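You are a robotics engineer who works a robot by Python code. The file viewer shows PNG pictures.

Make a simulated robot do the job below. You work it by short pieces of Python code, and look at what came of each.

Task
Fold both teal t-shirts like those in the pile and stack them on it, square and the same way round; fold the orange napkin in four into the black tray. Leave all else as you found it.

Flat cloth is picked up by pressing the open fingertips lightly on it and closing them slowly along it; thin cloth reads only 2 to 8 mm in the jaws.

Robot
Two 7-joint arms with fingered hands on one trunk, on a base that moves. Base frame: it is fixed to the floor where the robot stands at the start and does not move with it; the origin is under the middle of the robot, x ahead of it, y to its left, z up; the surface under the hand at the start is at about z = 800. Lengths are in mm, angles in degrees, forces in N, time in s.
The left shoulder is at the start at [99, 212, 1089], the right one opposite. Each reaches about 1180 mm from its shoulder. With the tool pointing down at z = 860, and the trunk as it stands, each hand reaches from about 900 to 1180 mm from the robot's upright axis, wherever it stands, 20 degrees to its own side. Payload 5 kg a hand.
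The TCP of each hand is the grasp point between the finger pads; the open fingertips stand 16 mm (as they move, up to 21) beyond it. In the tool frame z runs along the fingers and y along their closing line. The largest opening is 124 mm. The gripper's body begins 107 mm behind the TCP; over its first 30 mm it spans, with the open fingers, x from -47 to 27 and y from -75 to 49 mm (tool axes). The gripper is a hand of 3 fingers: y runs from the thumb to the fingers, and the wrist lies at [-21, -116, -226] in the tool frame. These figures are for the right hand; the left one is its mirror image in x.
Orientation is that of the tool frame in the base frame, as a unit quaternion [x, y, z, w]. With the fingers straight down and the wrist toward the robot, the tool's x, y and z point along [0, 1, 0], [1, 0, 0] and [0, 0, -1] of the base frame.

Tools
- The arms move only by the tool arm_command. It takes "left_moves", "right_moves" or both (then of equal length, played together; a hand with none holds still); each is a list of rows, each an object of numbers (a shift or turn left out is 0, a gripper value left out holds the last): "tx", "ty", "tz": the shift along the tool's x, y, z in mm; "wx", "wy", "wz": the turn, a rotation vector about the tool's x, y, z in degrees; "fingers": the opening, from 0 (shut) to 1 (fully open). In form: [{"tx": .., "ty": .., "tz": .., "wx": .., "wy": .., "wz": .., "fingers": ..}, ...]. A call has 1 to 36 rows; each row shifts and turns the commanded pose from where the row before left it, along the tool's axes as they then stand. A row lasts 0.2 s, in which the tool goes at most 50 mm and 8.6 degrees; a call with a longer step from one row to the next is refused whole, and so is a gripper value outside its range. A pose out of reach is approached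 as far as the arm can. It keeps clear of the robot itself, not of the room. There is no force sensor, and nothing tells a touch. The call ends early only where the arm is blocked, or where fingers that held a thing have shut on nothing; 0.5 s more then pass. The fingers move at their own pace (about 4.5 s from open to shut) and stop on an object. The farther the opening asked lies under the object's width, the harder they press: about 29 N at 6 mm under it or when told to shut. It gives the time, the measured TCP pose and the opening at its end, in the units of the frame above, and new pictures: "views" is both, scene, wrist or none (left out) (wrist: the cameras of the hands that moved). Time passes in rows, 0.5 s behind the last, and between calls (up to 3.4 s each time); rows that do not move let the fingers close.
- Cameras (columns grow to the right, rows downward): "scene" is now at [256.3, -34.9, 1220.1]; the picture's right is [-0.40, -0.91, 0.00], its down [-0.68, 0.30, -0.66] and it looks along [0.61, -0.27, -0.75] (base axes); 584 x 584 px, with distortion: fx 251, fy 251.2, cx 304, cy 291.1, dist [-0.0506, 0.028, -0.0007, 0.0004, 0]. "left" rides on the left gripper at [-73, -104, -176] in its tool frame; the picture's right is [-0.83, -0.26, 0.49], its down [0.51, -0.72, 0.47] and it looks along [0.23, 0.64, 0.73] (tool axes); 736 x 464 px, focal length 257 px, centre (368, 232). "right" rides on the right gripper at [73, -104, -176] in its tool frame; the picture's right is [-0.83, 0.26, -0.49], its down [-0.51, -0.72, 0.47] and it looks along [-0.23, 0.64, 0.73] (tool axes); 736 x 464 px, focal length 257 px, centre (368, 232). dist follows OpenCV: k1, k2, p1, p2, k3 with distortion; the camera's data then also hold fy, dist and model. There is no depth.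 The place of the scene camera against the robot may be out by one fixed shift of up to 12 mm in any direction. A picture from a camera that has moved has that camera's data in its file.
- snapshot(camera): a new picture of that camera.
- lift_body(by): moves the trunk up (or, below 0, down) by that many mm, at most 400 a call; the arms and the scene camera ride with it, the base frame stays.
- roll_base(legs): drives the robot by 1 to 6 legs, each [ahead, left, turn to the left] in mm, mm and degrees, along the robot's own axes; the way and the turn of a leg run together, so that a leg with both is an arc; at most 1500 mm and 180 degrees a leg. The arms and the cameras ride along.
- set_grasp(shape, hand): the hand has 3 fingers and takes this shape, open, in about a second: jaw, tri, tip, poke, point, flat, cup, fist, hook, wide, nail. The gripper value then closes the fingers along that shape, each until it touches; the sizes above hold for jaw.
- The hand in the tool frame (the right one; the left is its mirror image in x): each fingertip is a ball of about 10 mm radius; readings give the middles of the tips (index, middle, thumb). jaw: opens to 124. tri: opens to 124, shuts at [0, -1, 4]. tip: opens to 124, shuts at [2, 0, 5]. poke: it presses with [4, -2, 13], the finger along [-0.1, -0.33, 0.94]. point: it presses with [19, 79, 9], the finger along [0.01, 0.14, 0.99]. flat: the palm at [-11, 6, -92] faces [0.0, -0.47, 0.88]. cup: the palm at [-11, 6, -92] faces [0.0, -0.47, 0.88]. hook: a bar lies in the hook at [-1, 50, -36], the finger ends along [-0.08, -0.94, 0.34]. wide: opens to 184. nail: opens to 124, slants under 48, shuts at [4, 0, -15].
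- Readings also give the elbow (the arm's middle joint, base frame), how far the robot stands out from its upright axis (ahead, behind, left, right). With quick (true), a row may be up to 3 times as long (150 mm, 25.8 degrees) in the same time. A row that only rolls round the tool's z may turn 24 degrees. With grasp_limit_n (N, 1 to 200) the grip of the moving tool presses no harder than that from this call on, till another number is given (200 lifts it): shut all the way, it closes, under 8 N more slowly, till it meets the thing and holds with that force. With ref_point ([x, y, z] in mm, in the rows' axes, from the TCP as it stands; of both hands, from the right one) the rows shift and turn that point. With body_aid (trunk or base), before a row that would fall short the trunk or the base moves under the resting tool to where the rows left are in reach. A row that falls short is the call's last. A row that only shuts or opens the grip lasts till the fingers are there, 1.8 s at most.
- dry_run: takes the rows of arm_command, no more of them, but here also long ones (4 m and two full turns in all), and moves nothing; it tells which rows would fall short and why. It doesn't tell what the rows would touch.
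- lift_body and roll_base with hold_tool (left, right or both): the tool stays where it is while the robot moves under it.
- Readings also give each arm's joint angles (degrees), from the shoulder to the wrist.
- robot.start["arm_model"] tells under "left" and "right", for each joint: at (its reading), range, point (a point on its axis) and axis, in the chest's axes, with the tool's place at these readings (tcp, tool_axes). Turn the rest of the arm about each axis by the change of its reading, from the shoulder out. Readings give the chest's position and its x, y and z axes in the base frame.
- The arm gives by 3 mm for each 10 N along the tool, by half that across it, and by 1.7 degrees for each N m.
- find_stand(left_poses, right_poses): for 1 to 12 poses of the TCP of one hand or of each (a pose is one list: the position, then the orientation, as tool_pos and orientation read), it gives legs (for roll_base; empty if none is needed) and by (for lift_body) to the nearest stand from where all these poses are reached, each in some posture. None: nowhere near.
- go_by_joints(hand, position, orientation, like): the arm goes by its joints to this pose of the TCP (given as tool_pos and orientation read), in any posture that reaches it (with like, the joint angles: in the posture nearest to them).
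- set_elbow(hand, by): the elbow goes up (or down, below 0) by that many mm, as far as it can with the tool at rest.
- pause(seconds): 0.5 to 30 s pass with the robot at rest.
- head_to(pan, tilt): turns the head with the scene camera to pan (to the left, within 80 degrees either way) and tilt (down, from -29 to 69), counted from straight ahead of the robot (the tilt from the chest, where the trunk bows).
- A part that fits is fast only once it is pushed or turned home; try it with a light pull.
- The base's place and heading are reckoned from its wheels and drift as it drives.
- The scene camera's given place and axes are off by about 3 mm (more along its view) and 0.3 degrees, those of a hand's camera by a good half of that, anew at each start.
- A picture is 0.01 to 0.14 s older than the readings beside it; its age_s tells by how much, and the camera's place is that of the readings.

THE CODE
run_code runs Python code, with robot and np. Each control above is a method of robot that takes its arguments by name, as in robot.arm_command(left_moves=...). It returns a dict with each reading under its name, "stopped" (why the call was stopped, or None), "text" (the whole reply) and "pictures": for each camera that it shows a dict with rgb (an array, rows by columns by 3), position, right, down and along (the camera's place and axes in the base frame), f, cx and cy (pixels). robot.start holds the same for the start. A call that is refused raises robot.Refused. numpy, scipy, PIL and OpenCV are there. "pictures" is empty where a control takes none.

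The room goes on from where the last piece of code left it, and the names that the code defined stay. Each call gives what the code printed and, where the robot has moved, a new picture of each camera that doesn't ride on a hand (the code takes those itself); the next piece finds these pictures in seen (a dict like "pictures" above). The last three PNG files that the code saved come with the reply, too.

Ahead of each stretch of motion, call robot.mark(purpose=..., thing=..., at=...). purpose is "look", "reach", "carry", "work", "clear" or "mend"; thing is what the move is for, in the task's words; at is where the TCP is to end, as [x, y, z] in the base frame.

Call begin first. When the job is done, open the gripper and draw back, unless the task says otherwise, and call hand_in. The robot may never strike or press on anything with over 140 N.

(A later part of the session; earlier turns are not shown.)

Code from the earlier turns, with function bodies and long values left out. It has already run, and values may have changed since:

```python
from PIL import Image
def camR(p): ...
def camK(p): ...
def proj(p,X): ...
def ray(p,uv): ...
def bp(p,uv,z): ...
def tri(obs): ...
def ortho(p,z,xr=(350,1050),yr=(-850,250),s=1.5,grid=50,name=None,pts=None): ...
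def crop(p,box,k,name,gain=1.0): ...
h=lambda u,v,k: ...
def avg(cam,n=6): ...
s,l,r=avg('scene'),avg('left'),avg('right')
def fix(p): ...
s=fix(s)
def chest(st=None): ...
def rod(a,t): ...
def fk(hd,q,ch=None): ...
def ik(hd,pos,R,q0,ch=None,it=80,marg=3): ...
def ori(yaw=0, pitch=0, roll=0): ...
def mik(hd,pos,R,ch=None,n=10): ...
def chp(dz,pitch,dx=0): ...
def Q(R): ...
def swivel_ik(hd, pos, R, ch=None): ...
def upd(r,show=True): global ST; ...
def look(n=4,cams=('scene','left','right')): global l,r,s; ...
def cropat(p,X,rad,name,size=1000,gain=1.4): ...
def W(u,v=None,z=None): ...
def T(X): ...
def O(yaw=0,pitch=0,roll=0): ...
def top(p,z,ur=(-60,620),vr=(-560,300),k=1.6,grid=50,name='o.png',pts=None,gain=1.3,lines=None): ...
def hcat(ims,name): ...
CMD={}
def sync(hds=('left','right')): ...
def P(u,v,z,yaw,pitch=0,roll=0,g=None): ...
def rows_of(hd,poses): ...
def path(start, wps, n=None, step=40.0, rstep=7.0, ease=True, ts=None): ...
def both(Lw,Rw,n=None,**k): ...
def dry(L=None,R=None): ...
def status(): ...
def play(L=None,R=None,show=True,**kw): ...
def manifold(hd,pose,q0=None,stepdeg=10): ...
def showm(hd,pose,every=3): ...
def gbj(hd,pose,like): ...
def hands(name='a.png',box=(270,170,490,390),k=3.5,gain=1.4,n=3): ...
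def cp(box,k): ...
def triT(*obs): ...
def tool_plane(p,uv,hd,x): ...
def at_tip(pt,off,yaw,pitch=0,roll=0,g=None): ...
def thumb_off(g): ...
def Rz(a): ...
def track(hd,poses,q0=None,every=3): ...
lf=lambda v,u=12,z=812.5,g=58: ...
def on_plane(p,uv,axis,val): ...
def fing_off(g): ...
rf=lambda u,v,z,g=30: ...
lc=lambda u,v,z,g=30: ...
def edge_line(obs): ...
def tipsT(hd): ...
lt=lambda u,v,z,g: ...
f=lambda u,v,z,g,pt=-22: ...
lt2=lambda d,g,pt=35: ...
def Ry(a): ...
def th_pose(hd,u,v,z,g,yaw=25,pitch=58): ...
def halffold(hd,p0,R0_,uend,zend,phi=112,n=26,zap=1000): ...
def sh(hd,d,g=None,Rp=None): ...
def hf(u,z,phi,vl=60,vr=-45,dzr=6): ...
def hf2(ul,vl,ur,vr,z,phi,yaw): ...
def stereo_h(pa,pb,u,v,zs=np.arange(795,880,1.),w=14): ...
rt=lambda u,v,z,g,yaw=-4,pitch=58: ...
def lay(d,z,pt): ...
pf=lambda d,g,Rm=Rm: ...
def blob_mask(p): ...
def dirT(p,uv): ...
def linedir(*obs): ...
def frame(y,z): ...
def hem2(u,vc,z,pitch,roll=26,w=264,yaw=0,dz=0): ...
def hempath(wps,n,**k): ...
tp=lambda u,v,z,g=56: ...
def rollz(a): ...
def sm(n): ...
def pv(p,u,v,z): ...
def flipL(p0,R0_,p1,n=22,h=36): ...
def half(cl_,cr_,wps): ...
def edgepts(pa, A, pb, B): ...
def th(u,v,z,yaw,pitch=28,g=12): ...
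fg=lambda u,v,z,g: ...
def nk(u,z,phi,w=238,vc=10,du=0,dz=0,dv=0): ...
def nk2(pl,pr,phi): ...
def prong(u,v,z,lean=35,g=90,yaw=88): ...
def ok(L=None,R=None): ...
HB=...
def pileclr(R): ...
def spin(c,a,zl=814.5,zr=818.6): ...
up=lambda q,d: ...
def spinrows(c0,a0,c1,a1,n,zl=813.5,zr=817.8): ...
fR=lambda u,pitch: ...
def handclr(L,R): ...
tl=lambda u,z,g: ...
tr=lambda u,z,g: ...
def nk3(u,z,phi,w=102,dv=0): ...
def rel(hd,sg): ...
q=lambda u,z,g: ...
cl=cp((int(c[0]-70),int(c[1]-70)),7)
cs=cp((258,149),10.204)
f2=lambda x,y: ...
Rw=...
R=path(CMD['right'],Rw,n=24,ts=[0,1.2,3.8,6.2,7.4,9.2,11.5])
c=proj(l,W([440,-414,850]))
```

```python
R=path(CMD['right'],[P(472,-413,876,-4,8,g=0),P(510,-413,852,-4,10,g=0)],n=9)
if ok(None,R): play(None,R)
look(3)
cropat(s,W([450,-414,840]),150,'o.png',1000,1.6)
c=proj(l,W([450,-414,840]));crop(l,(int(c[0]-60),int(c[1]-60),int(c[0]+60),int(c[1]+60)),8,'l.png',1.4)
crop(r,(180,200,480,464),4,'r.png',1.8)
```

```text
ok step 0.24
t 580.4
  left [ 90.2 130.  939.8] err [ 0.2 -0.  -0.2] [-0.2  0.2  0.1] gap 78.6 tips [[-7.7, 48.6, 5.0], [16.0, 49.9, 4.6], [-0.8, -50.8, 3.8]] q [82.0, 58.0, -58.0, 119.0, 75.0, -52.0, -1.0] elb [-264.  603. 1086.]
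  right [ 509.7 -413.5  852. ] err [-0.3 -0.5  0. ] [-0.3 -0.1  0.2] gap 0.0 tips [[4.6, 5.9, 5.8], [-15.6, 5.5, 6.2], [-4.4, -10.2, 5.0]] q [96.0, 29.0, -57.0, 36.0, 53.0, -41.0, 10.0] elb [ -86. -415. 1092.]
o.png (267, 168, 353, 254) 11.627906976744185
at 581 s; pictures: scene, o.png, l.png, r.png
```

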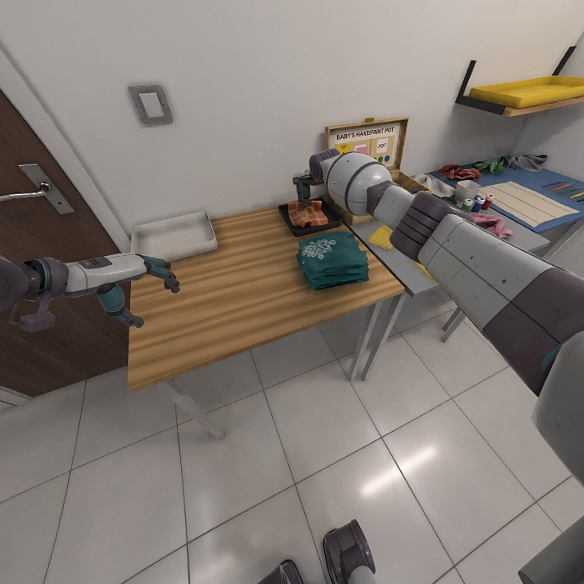

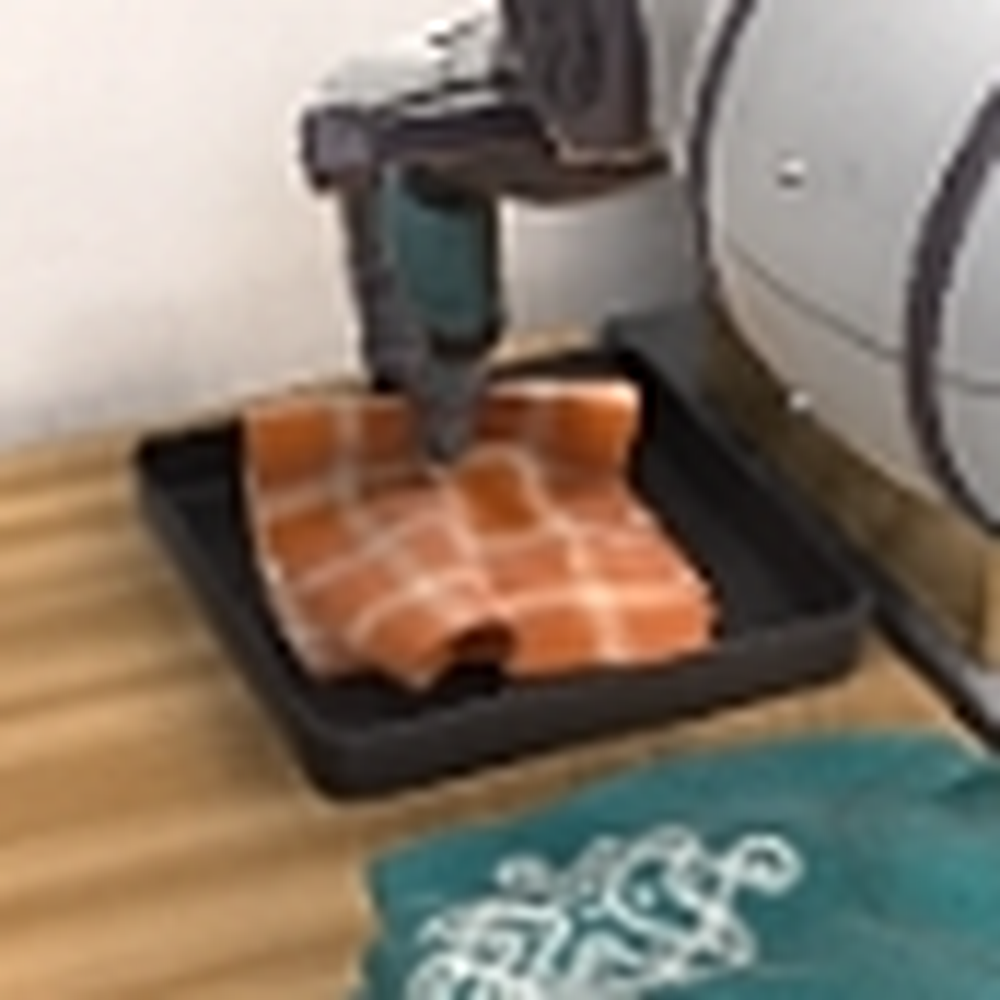

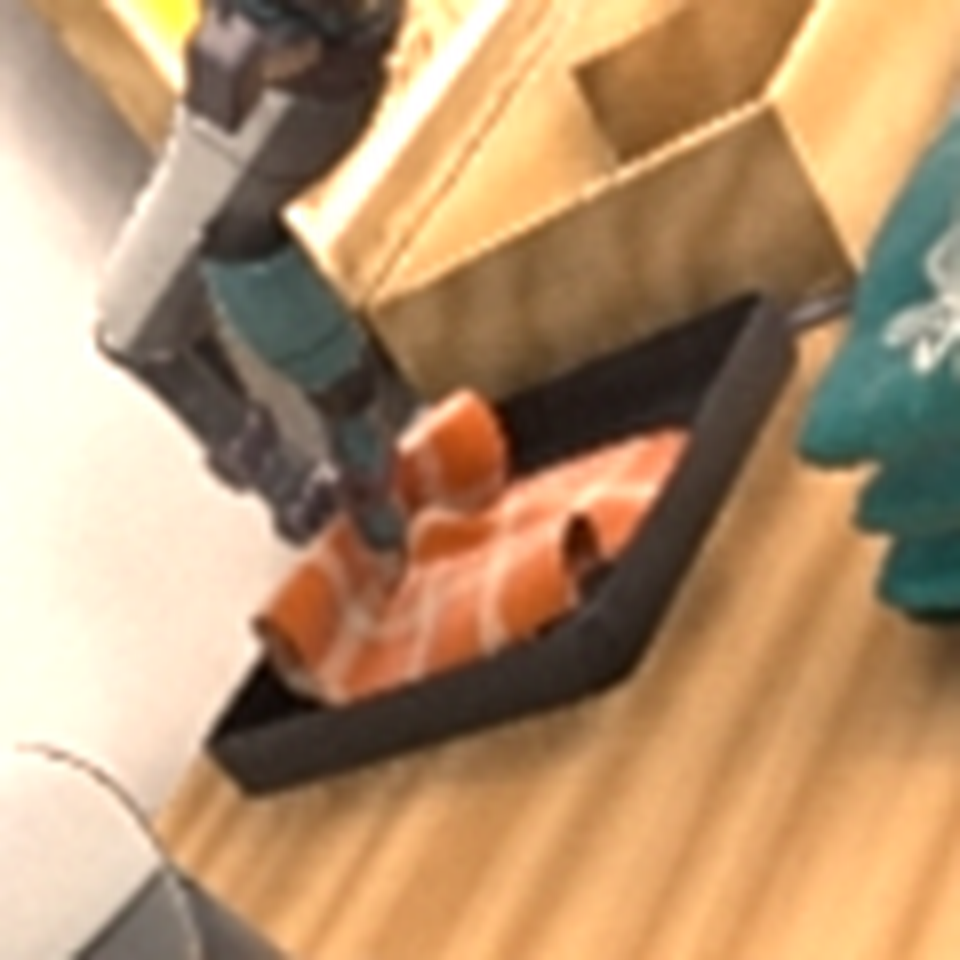

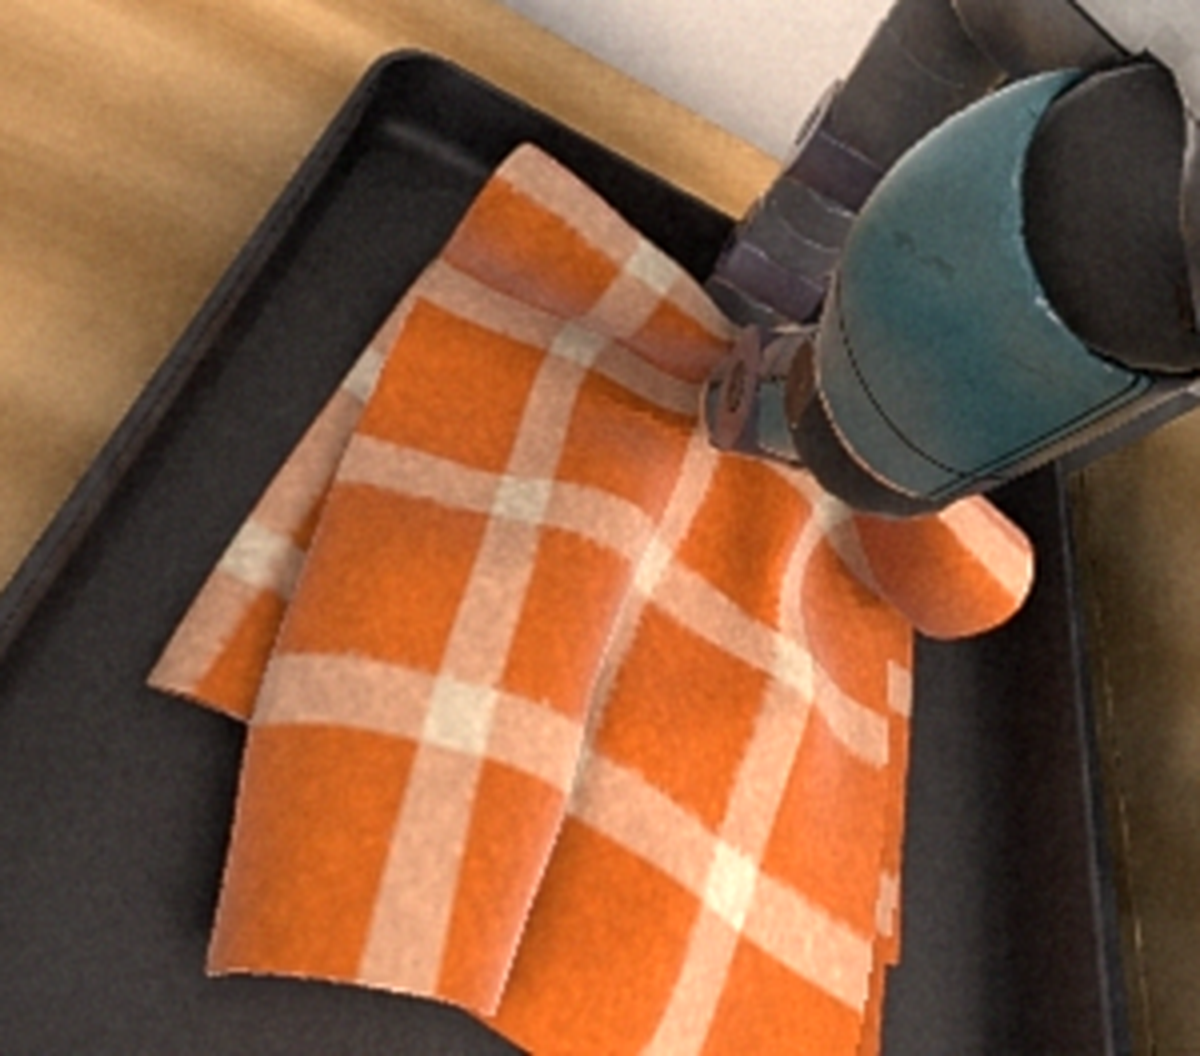

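```python
hcat([top(r,808,ur=(340,590),vr=(-540,-290),k=2.8,grid=20,name=None,gain=1.8),top(s,808,ur=(340,590),vr=(-540,-290),k=2.8,grid=20,name=None,gain=1.6)],'o.png')
cr=cp((180,200),4);cs=cp((267,168),11.628)
for nm,a,b in (('lower L tip',(148,683),(318,678)),('upper L tip',(208,972),(420,690)),('ridge end',(497,1015),(495,622)),('L top',(525,145),(245,405)),('R top',(1035,570),(638,385))):
    print(nm,triT((r,cr(*a)),(s,cs(*b))))
```

```text
lower L tip (array([ 435.1, -338.2,  801.6]), [1.2, 0.2])
upper L tip (array([ 402.4, -362.3,  810.7]), [2.6, 0.4])
ridge end (array([ 403.3, -393.8,  830.2]), [10.1, 1.4])
L top (array([ 537.6, -354.1,  846.3]), [1.3, 0.3])
R top (array([ 486.2, -482.3,  853.8]), [2.7, 0.6])
at 581 s; pictures: o.png
```

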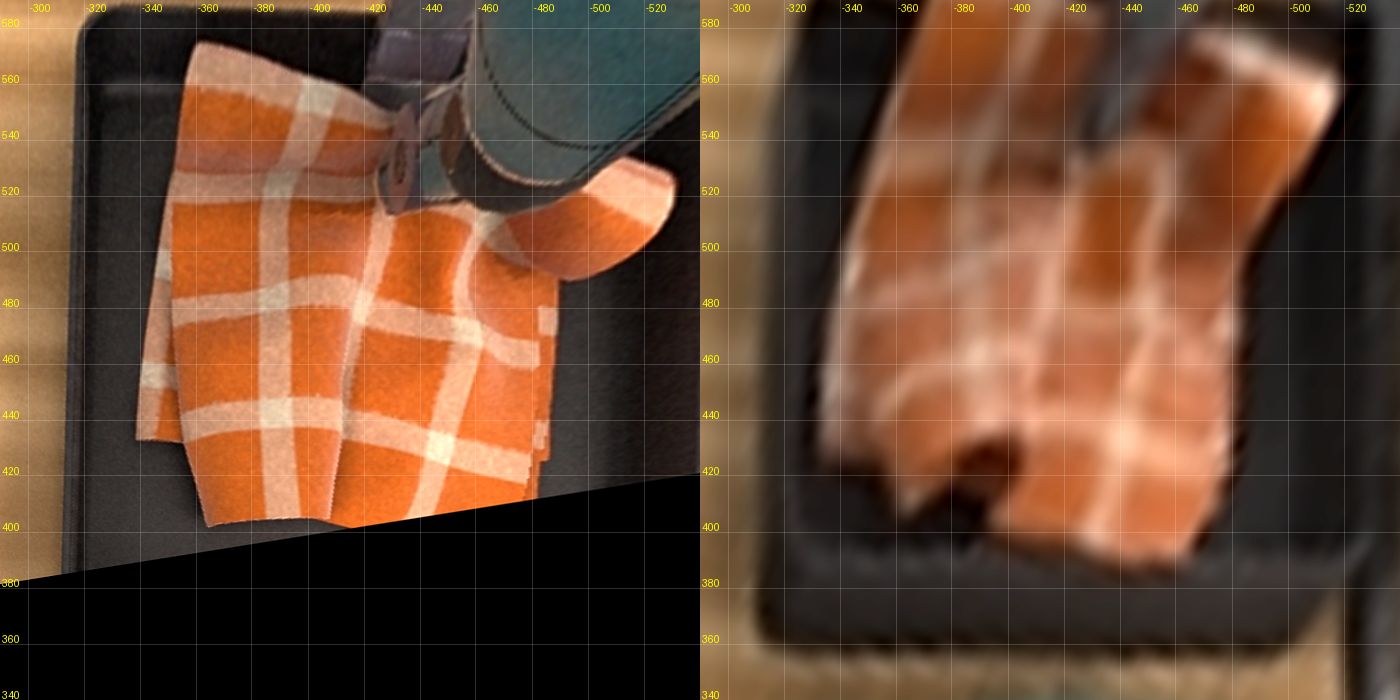

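```python
R=[P(510,-413,850,-4,10,g=10),P(511,-413,850,-4,11,g=24),P(512,-413,850,-4,12,g=28),P(513,-413,850,-4,13,g=28)]
R+=path(R[-1],[th(522,-415,840,-4,24,g=28),th(512,-415,868,-4,24,g=28),th(470,-414,880,-4,20,g=28)],n=11,ts=[0,1.5,2.5,3.5])
print(pileclr(R),max((q[0]+HB@q[1].T)[:,0].max() for q in R))
if ok(None,R):
    robot.mark(purpose='clear',thing='folded orange napkin',at=W(R[-1][0]).round().tolist())
    play(None,R)
look(3)
cropat(s,W([450,-414,840]),150,'o.png',1000,1.6)
c=proj(l,W([450,-414,840]));crop(l,(int(c[0]-60),int(c[1]-60),int(c[0]+60),int(c[1]+60)),8,'l.png',1.4)
crop(r,(180,200,480,464),4,'r.png',1.8)
```

```text
81 592.1926826541932
ok step 0.33
t 584.1
  left [ 90.2 130.  939.9] err [ 0.2 -0.  -0.1] [-0.2  0.2  0.1] gap 78.6 tips [[-7.7, 48.6, 5.0], [16.0, 49.9, 4.6], [-0.8, -50.8, 3.8]] q [82.0, 59.0, -58.0, 119.0, 75.0, -52.0, -1.0] elb [-264.  603. 1086.]
  right [ 492.  -415.6  891.9] err [-0.  -0.  -0.4] [-0.1 -0.1 -0.2] gap 28.6 tips [[8.7, 24.0, 6.2], [-16.4, 24.2, 4.9], [-0.4, -25.0, 3.1]] q [91.0, 38.0, -56.0, 56.0, 41.0, -37.0, 27.0] elb [-135. -481. 1070.]
o.png (267, 168, 353, 254) 11.627906976744185
at 584 s; pictures: scene, o.png, l.png, r.png
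```

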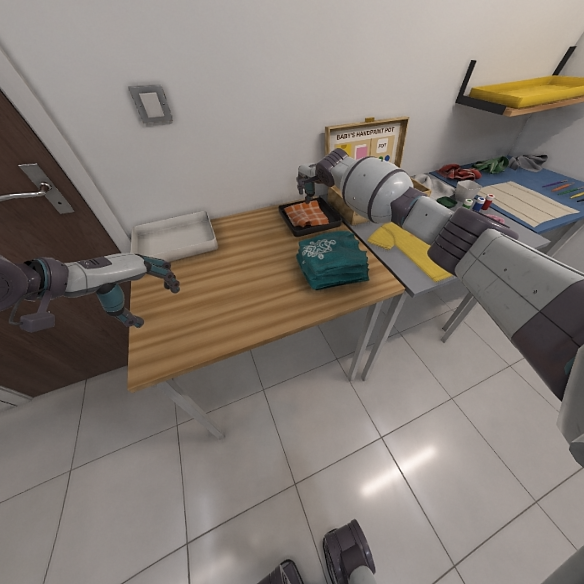

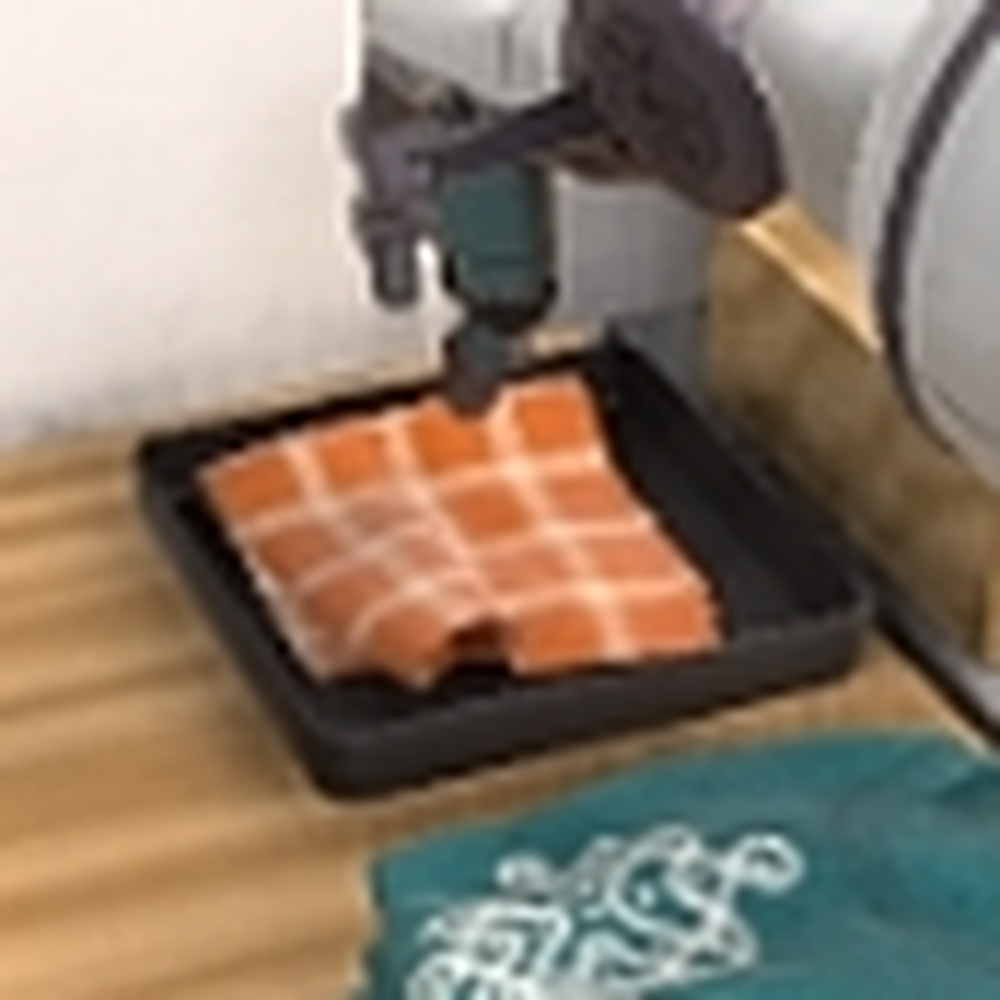

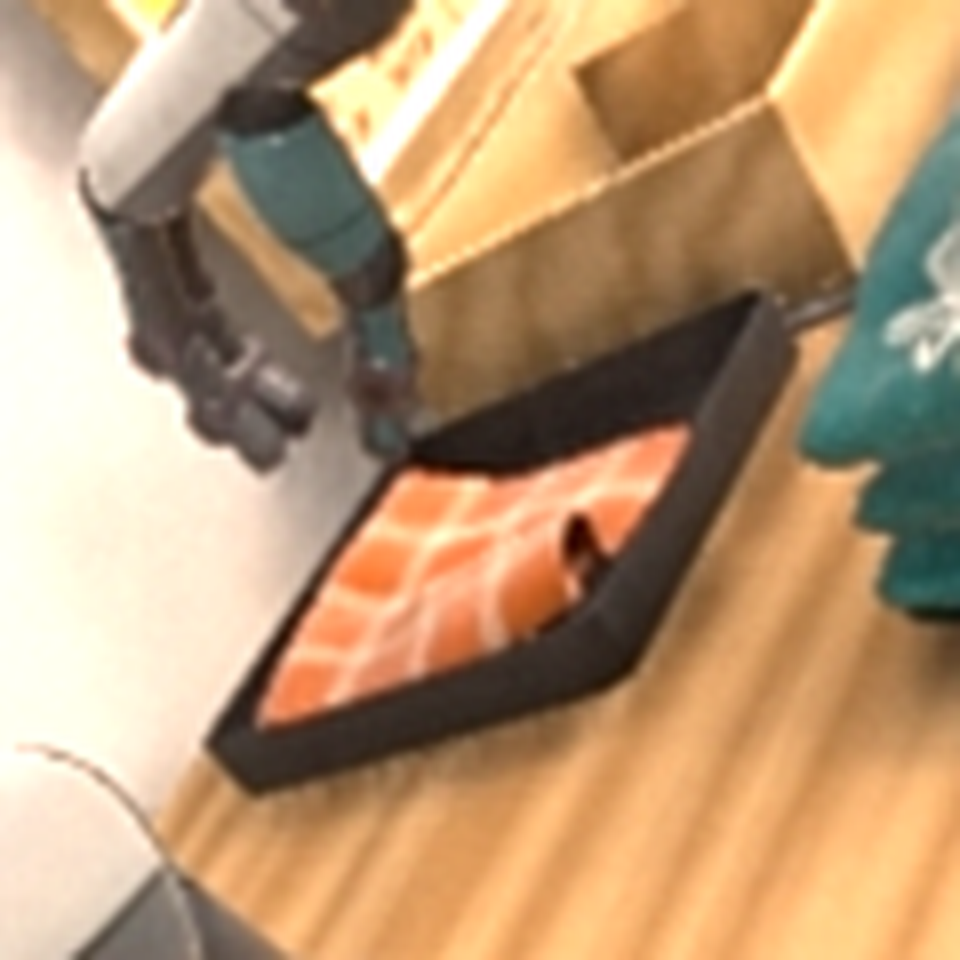

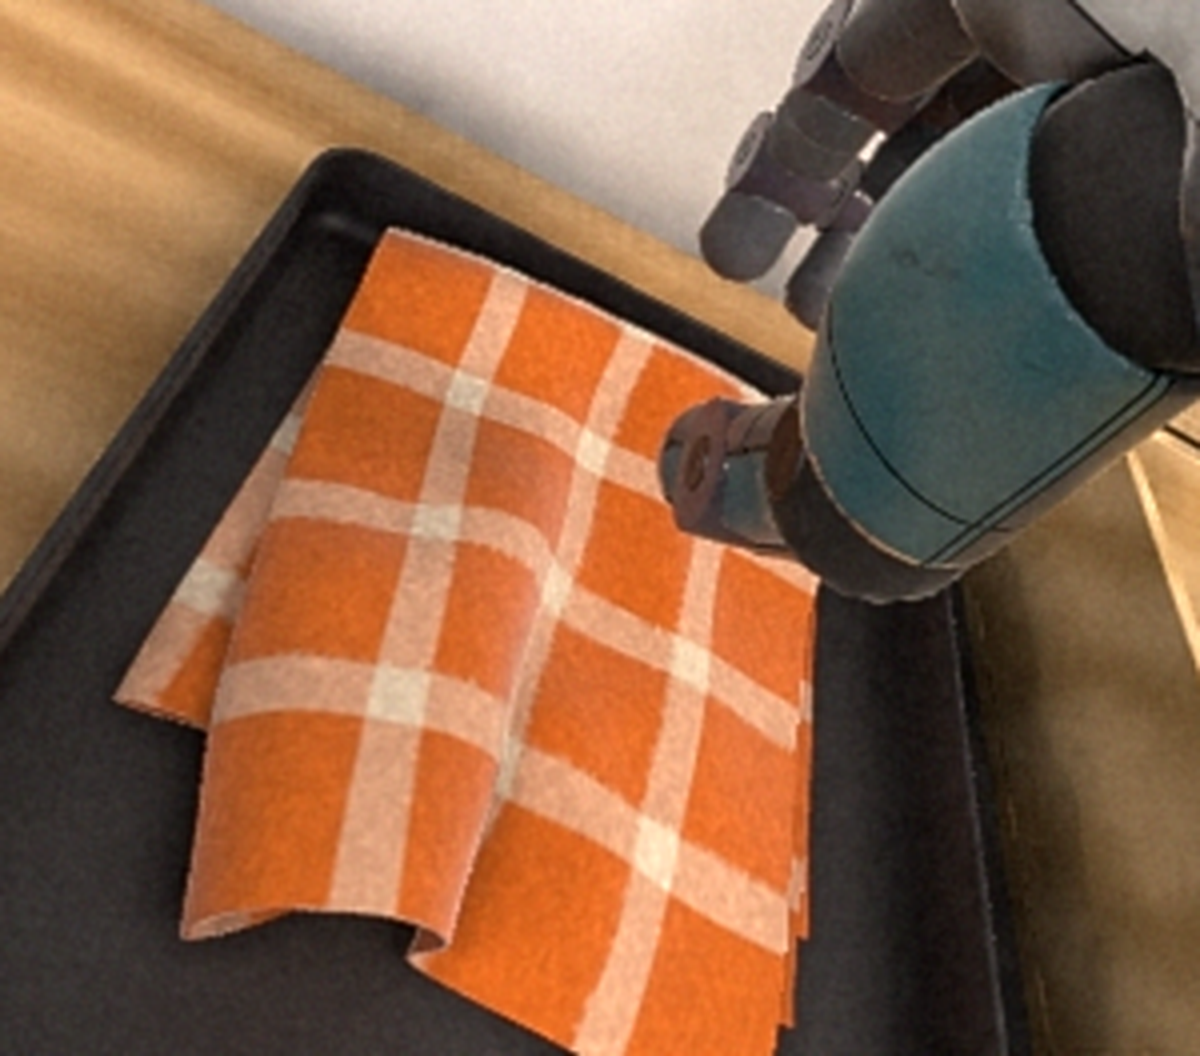

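```python
top(r,806,ur=(350,580),vr=(-530,-300),k=4,grid=20,name='o.png',gain=1.8)
R=path(CMD['right'],[th(425,-378,858,-4,21,g=40),th(411,-370,832,-4,22,g=40),th(411,-369,815,-4,22,g=40)],n=9)
print(pileclr(R))
if ok(None,R):
    robot.mark(purpose='mend',thing='folded orange napkin, smooth the ridge',at=W(R[-1][0]).round().tolist())
    play(None,R)
look(3)
cropat(s,W([450,-414,840]),150,'l.png',1000,1.6)
crop(r,(220,180,520,440),4,'r.png',1.8)
```

```text
20
ok step 0.29
t 586.5
  left [ 89.2 130.4 940.5] err [-0.8  0.4  0.5] [-0.1  0.1  0.1] gap 78.6 tips [[-7.7, 48.6, 5.0], [16.0, 49.9, 4.6], [-0.8, -50.8, 3.8]] q [82.0, 58.0, -58.0, 119.0, 75.0, -52.0, -1.0] elb [-264.  603. 1086.]
  right [ 438.2 -369.9  836.4] err [0.1 1.  6.1] [ 0.2 -0.2  0.2] gap 40.2 tips [[10.5, 29.3, 4.8], [-15.7, 29.1, 5.3], [-0.8, -26.8, 3.1]] q [81.0, 41.0, -54.0, 70.0, 27.0, -38.0, 42.0] elb [-179. -503. 1024.]
l.png (267, 168, 353, 254) 11.627906976744185
at 586 s; pictures: scene, o.png, l.png, r.png
```

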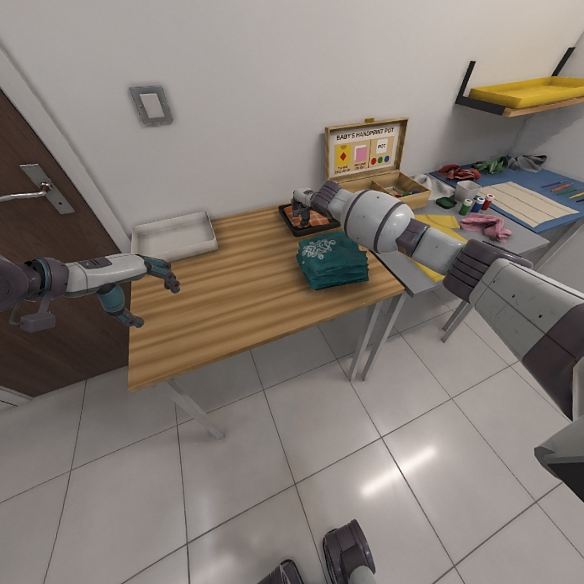

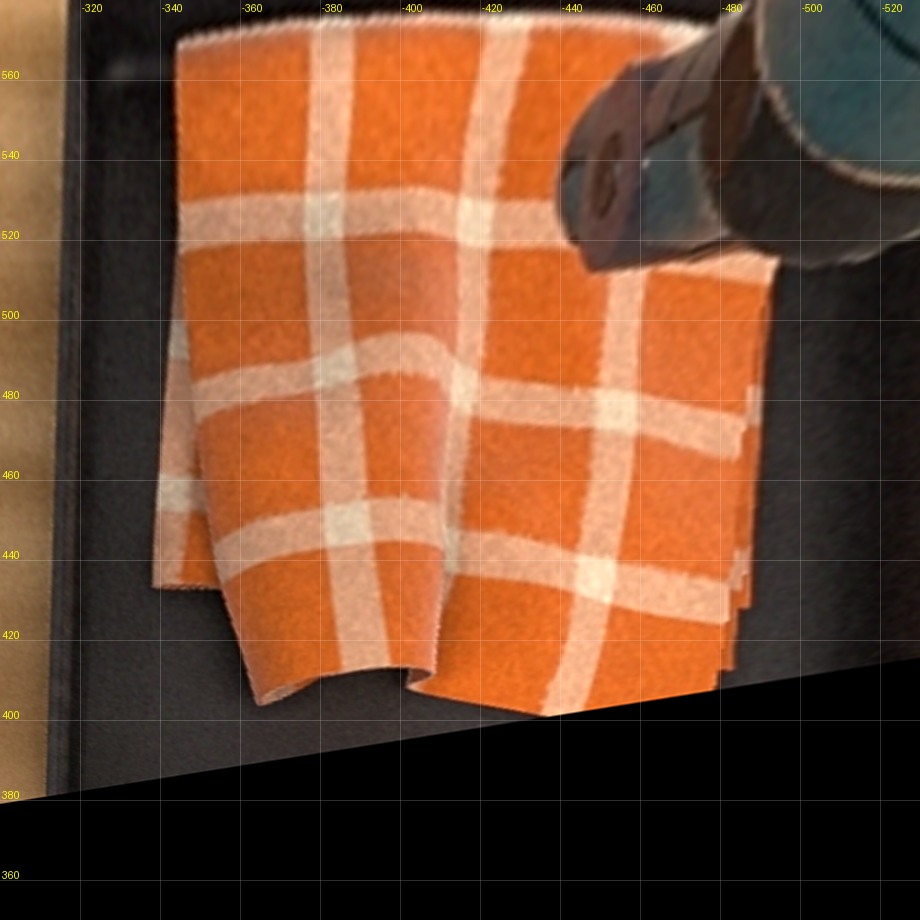

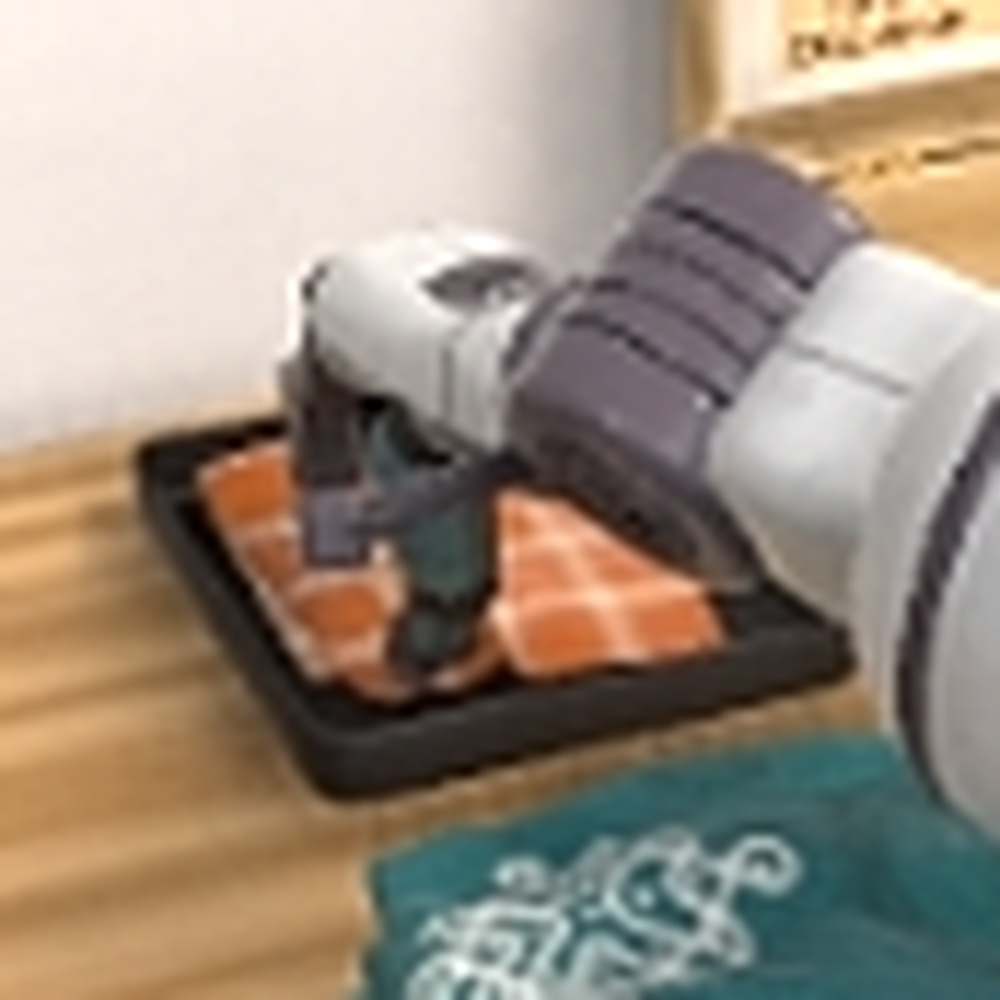

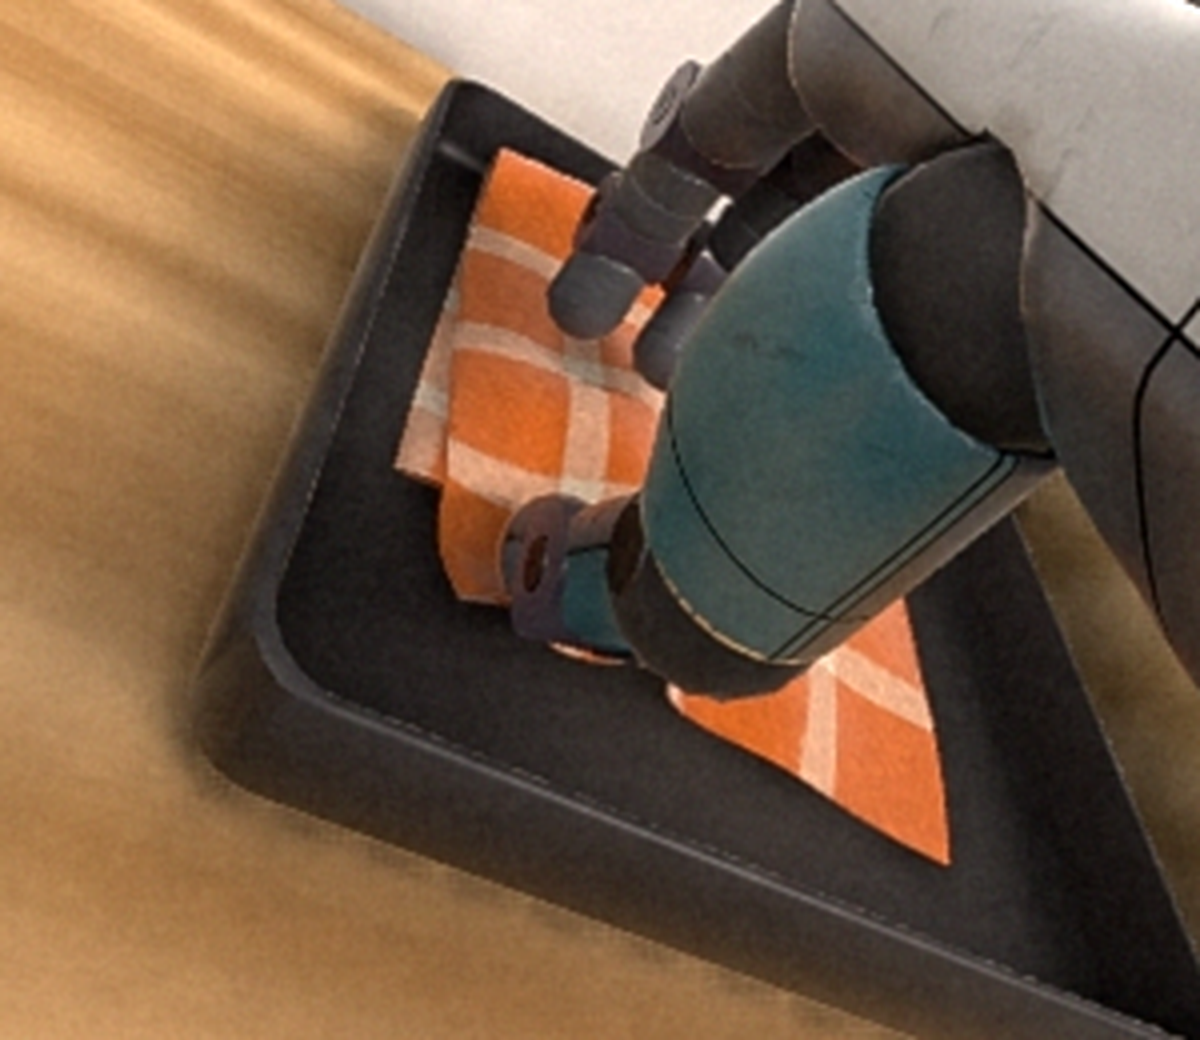

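```python
R=[th(411,-369,820,-4,22,g=40)];R+=path(R[0],[th(413,-345,820,-4,22,g=40)],n=7)
if ok(None,R): play(None,R)
look(3)
cropat(s,W([450,-414,840]),150,'l.png',1000,1.6)
crop(r,(220,180,520,440),4,'r.png',1.8)
top(r,810,ur=(350,580),vr=(-530,-300),k=4,grid=20,name='o.png',gain=1.8);
```

```text
ok step 0.1
t 588.5
  left [ 89.7 130.2 940.5] err [-0.3  0.2  0.5] [-0.2  0.2  0.1] gap 78.6 tips [[-7.7, 48.6, 5.0], [16.0, 49.9, 4.6], [-0.8, -50.8, 3.8]] q [82.0, 58.0, -58.0, 119.0, 75.0, -52.0, -1.0] elb [-264.  603. 1087.]
  right [ 440.2 -347.9  838.6] err [-0.  -1.   3.3] [-0.  -0.1  0.2] gap 41.5 tips [[10.5, 29.3, 4.8], [-15.7, 29.1, 5.3], [0.2, -32.1, 4.2]] q [82.0, 40.0, -55.0, 70.0, 25.0, -40.0, 44.0] elb [-173. -496. 1023.]
l.png (267, 168, 353, 254) 11.627906976744185
at 588 s; pictures: scene, l.png, r.png, o.png
```

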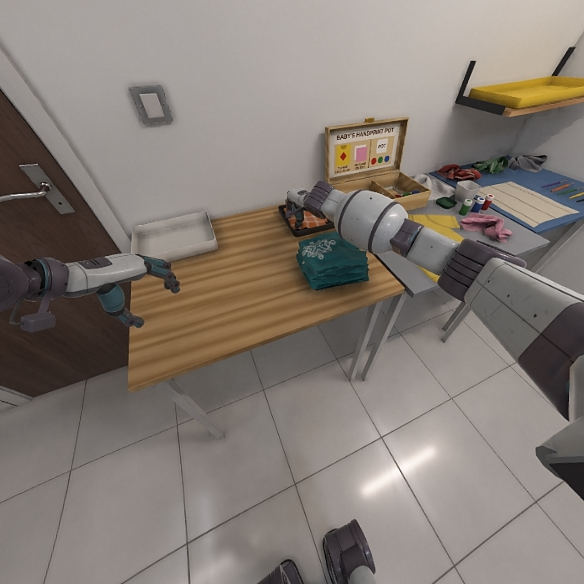

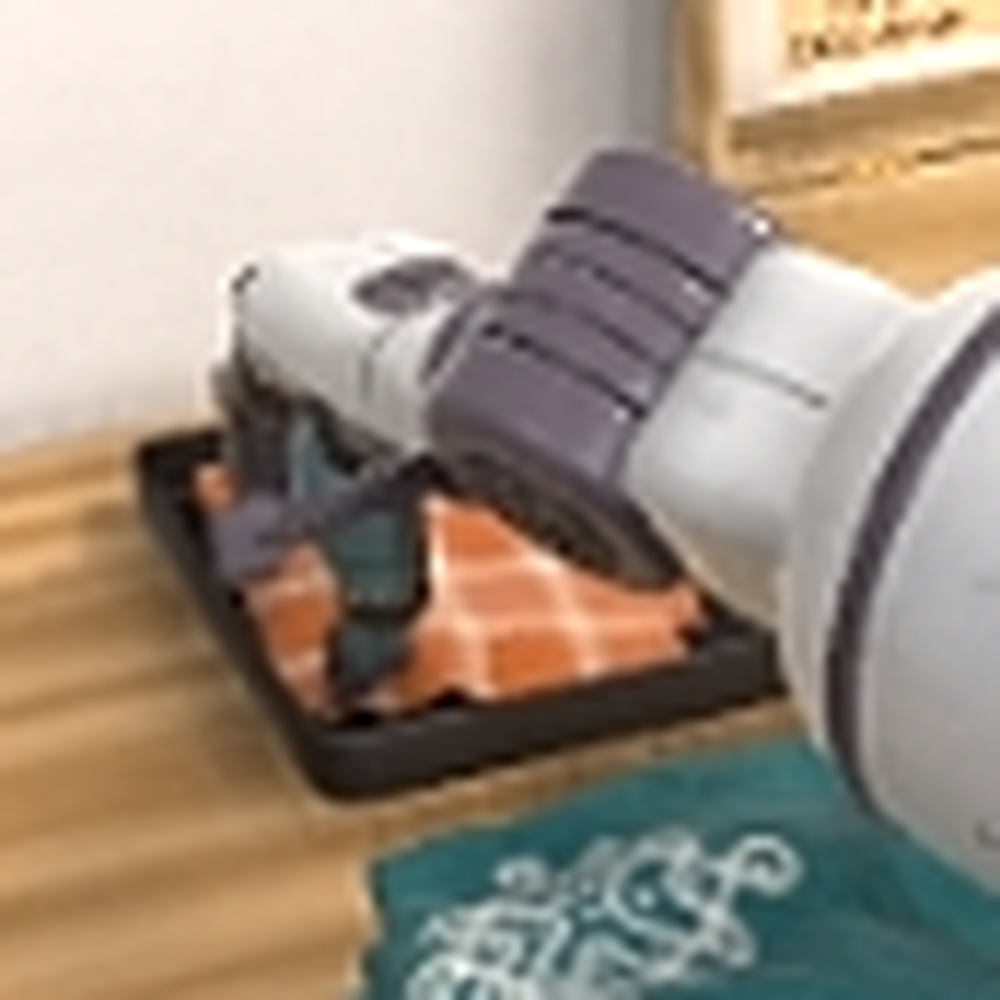

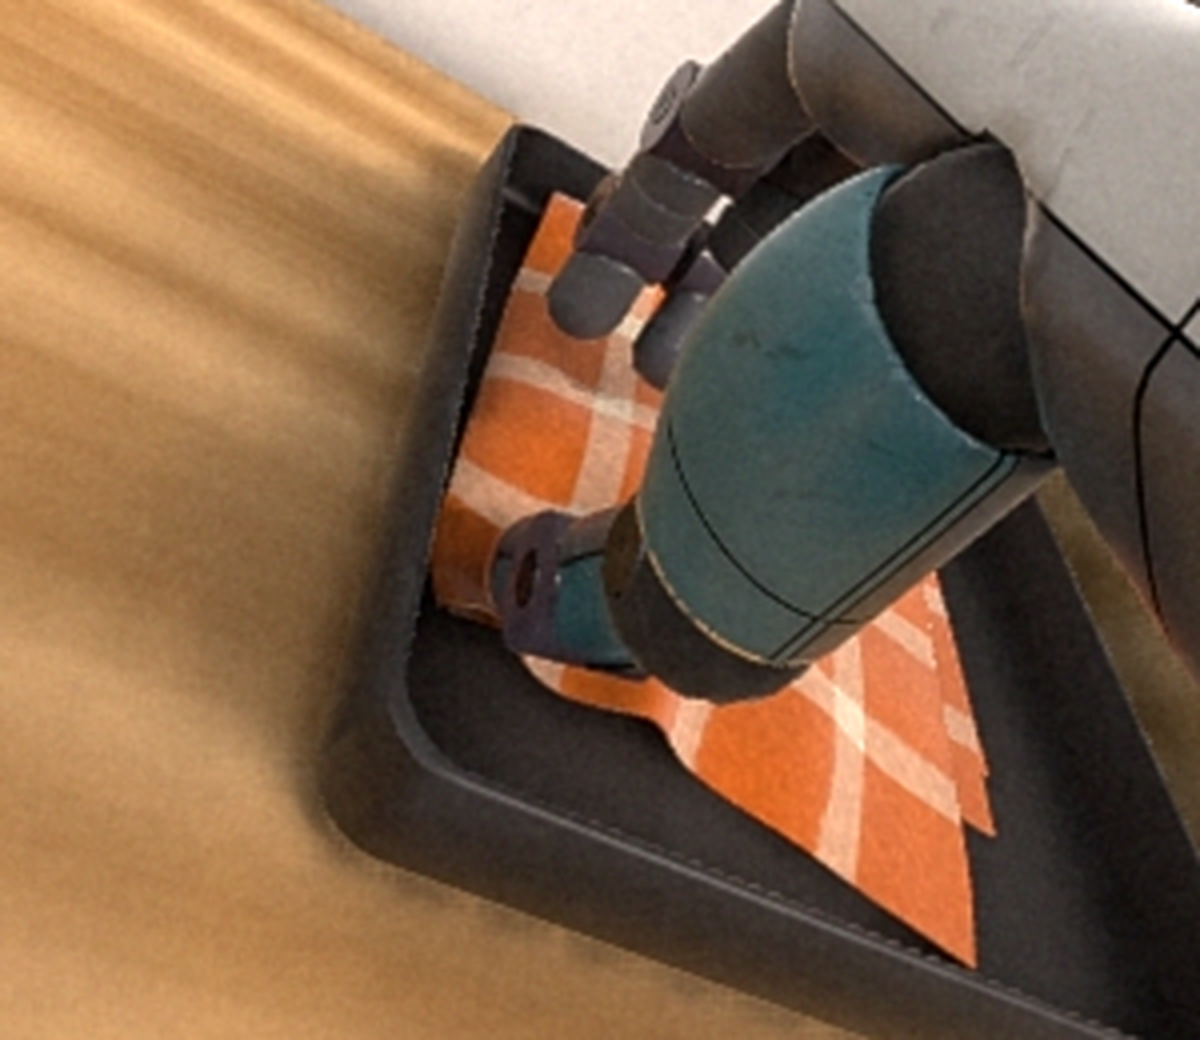

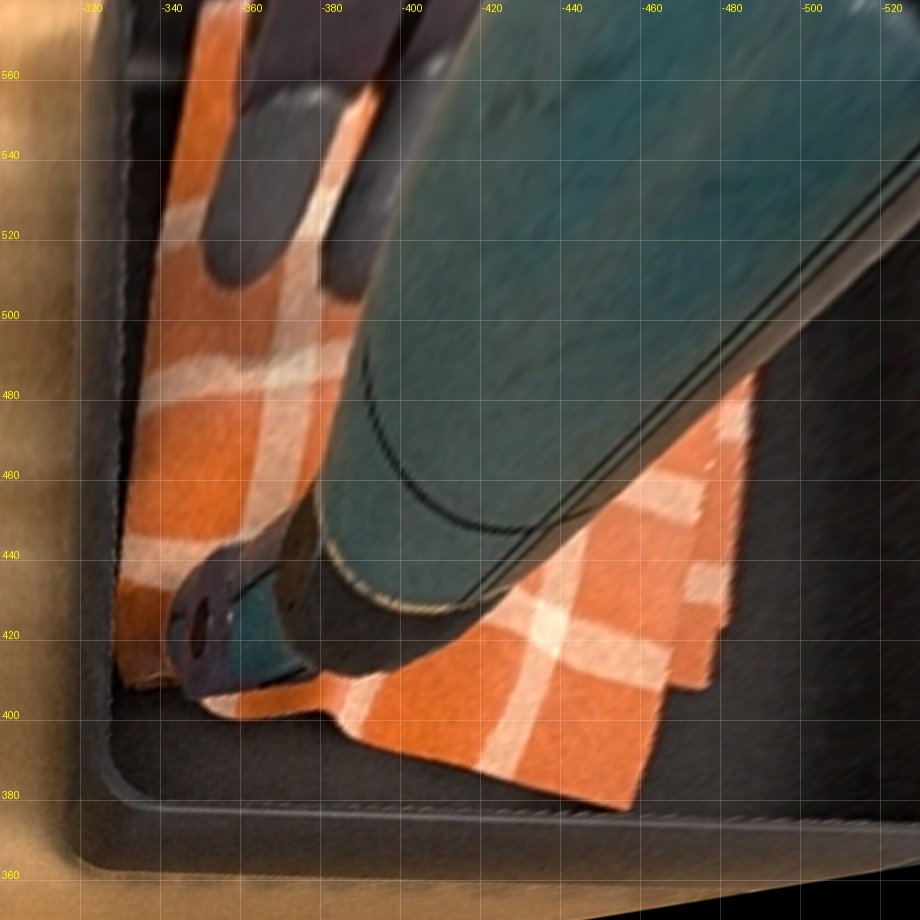

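```python
import inspect
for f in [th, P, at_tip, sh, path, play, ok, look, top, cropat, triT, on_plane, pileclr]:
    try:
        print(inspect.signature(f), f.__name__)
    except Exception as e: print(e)
look(1) if False else None
```

```text
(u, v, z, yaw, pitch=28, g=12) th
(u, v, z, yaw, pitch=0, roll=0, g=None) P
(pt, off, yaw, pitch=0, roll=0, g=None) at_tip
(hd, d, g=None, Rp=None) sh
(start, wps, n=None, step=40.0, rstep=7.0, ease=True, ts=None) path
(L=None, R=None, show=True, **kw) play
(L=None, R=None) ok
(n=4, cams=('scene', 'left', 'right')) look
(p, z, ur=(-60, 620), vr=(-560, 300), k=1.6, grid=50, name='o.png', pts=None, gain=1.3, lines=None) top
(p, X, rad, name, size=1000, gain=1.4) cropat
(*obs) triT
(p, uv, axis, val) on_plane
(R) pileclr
at 588 s; pictures: none, as the robot has not moved
```

```python
look(4)
top(s,812,(330,620),(-560,-280),k=3.2,grid=20,name='a.png',gain=1.5)
from PIL import Image
Image.fromarray(r['rgb']).resize((1472,928)).save('b.png')
Image.fromarray(s['rgb']).resize((1168,1168)).save('c.png')
print(CMD['right'][0], T(CMD['right'][0]))
```

```text
[ 440.17790744 -346.90046442  835.32153981] [  47.83230241 -206.81819463  835.32153981]
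at 588 s; pictures: a.png, b.png, c.png
```

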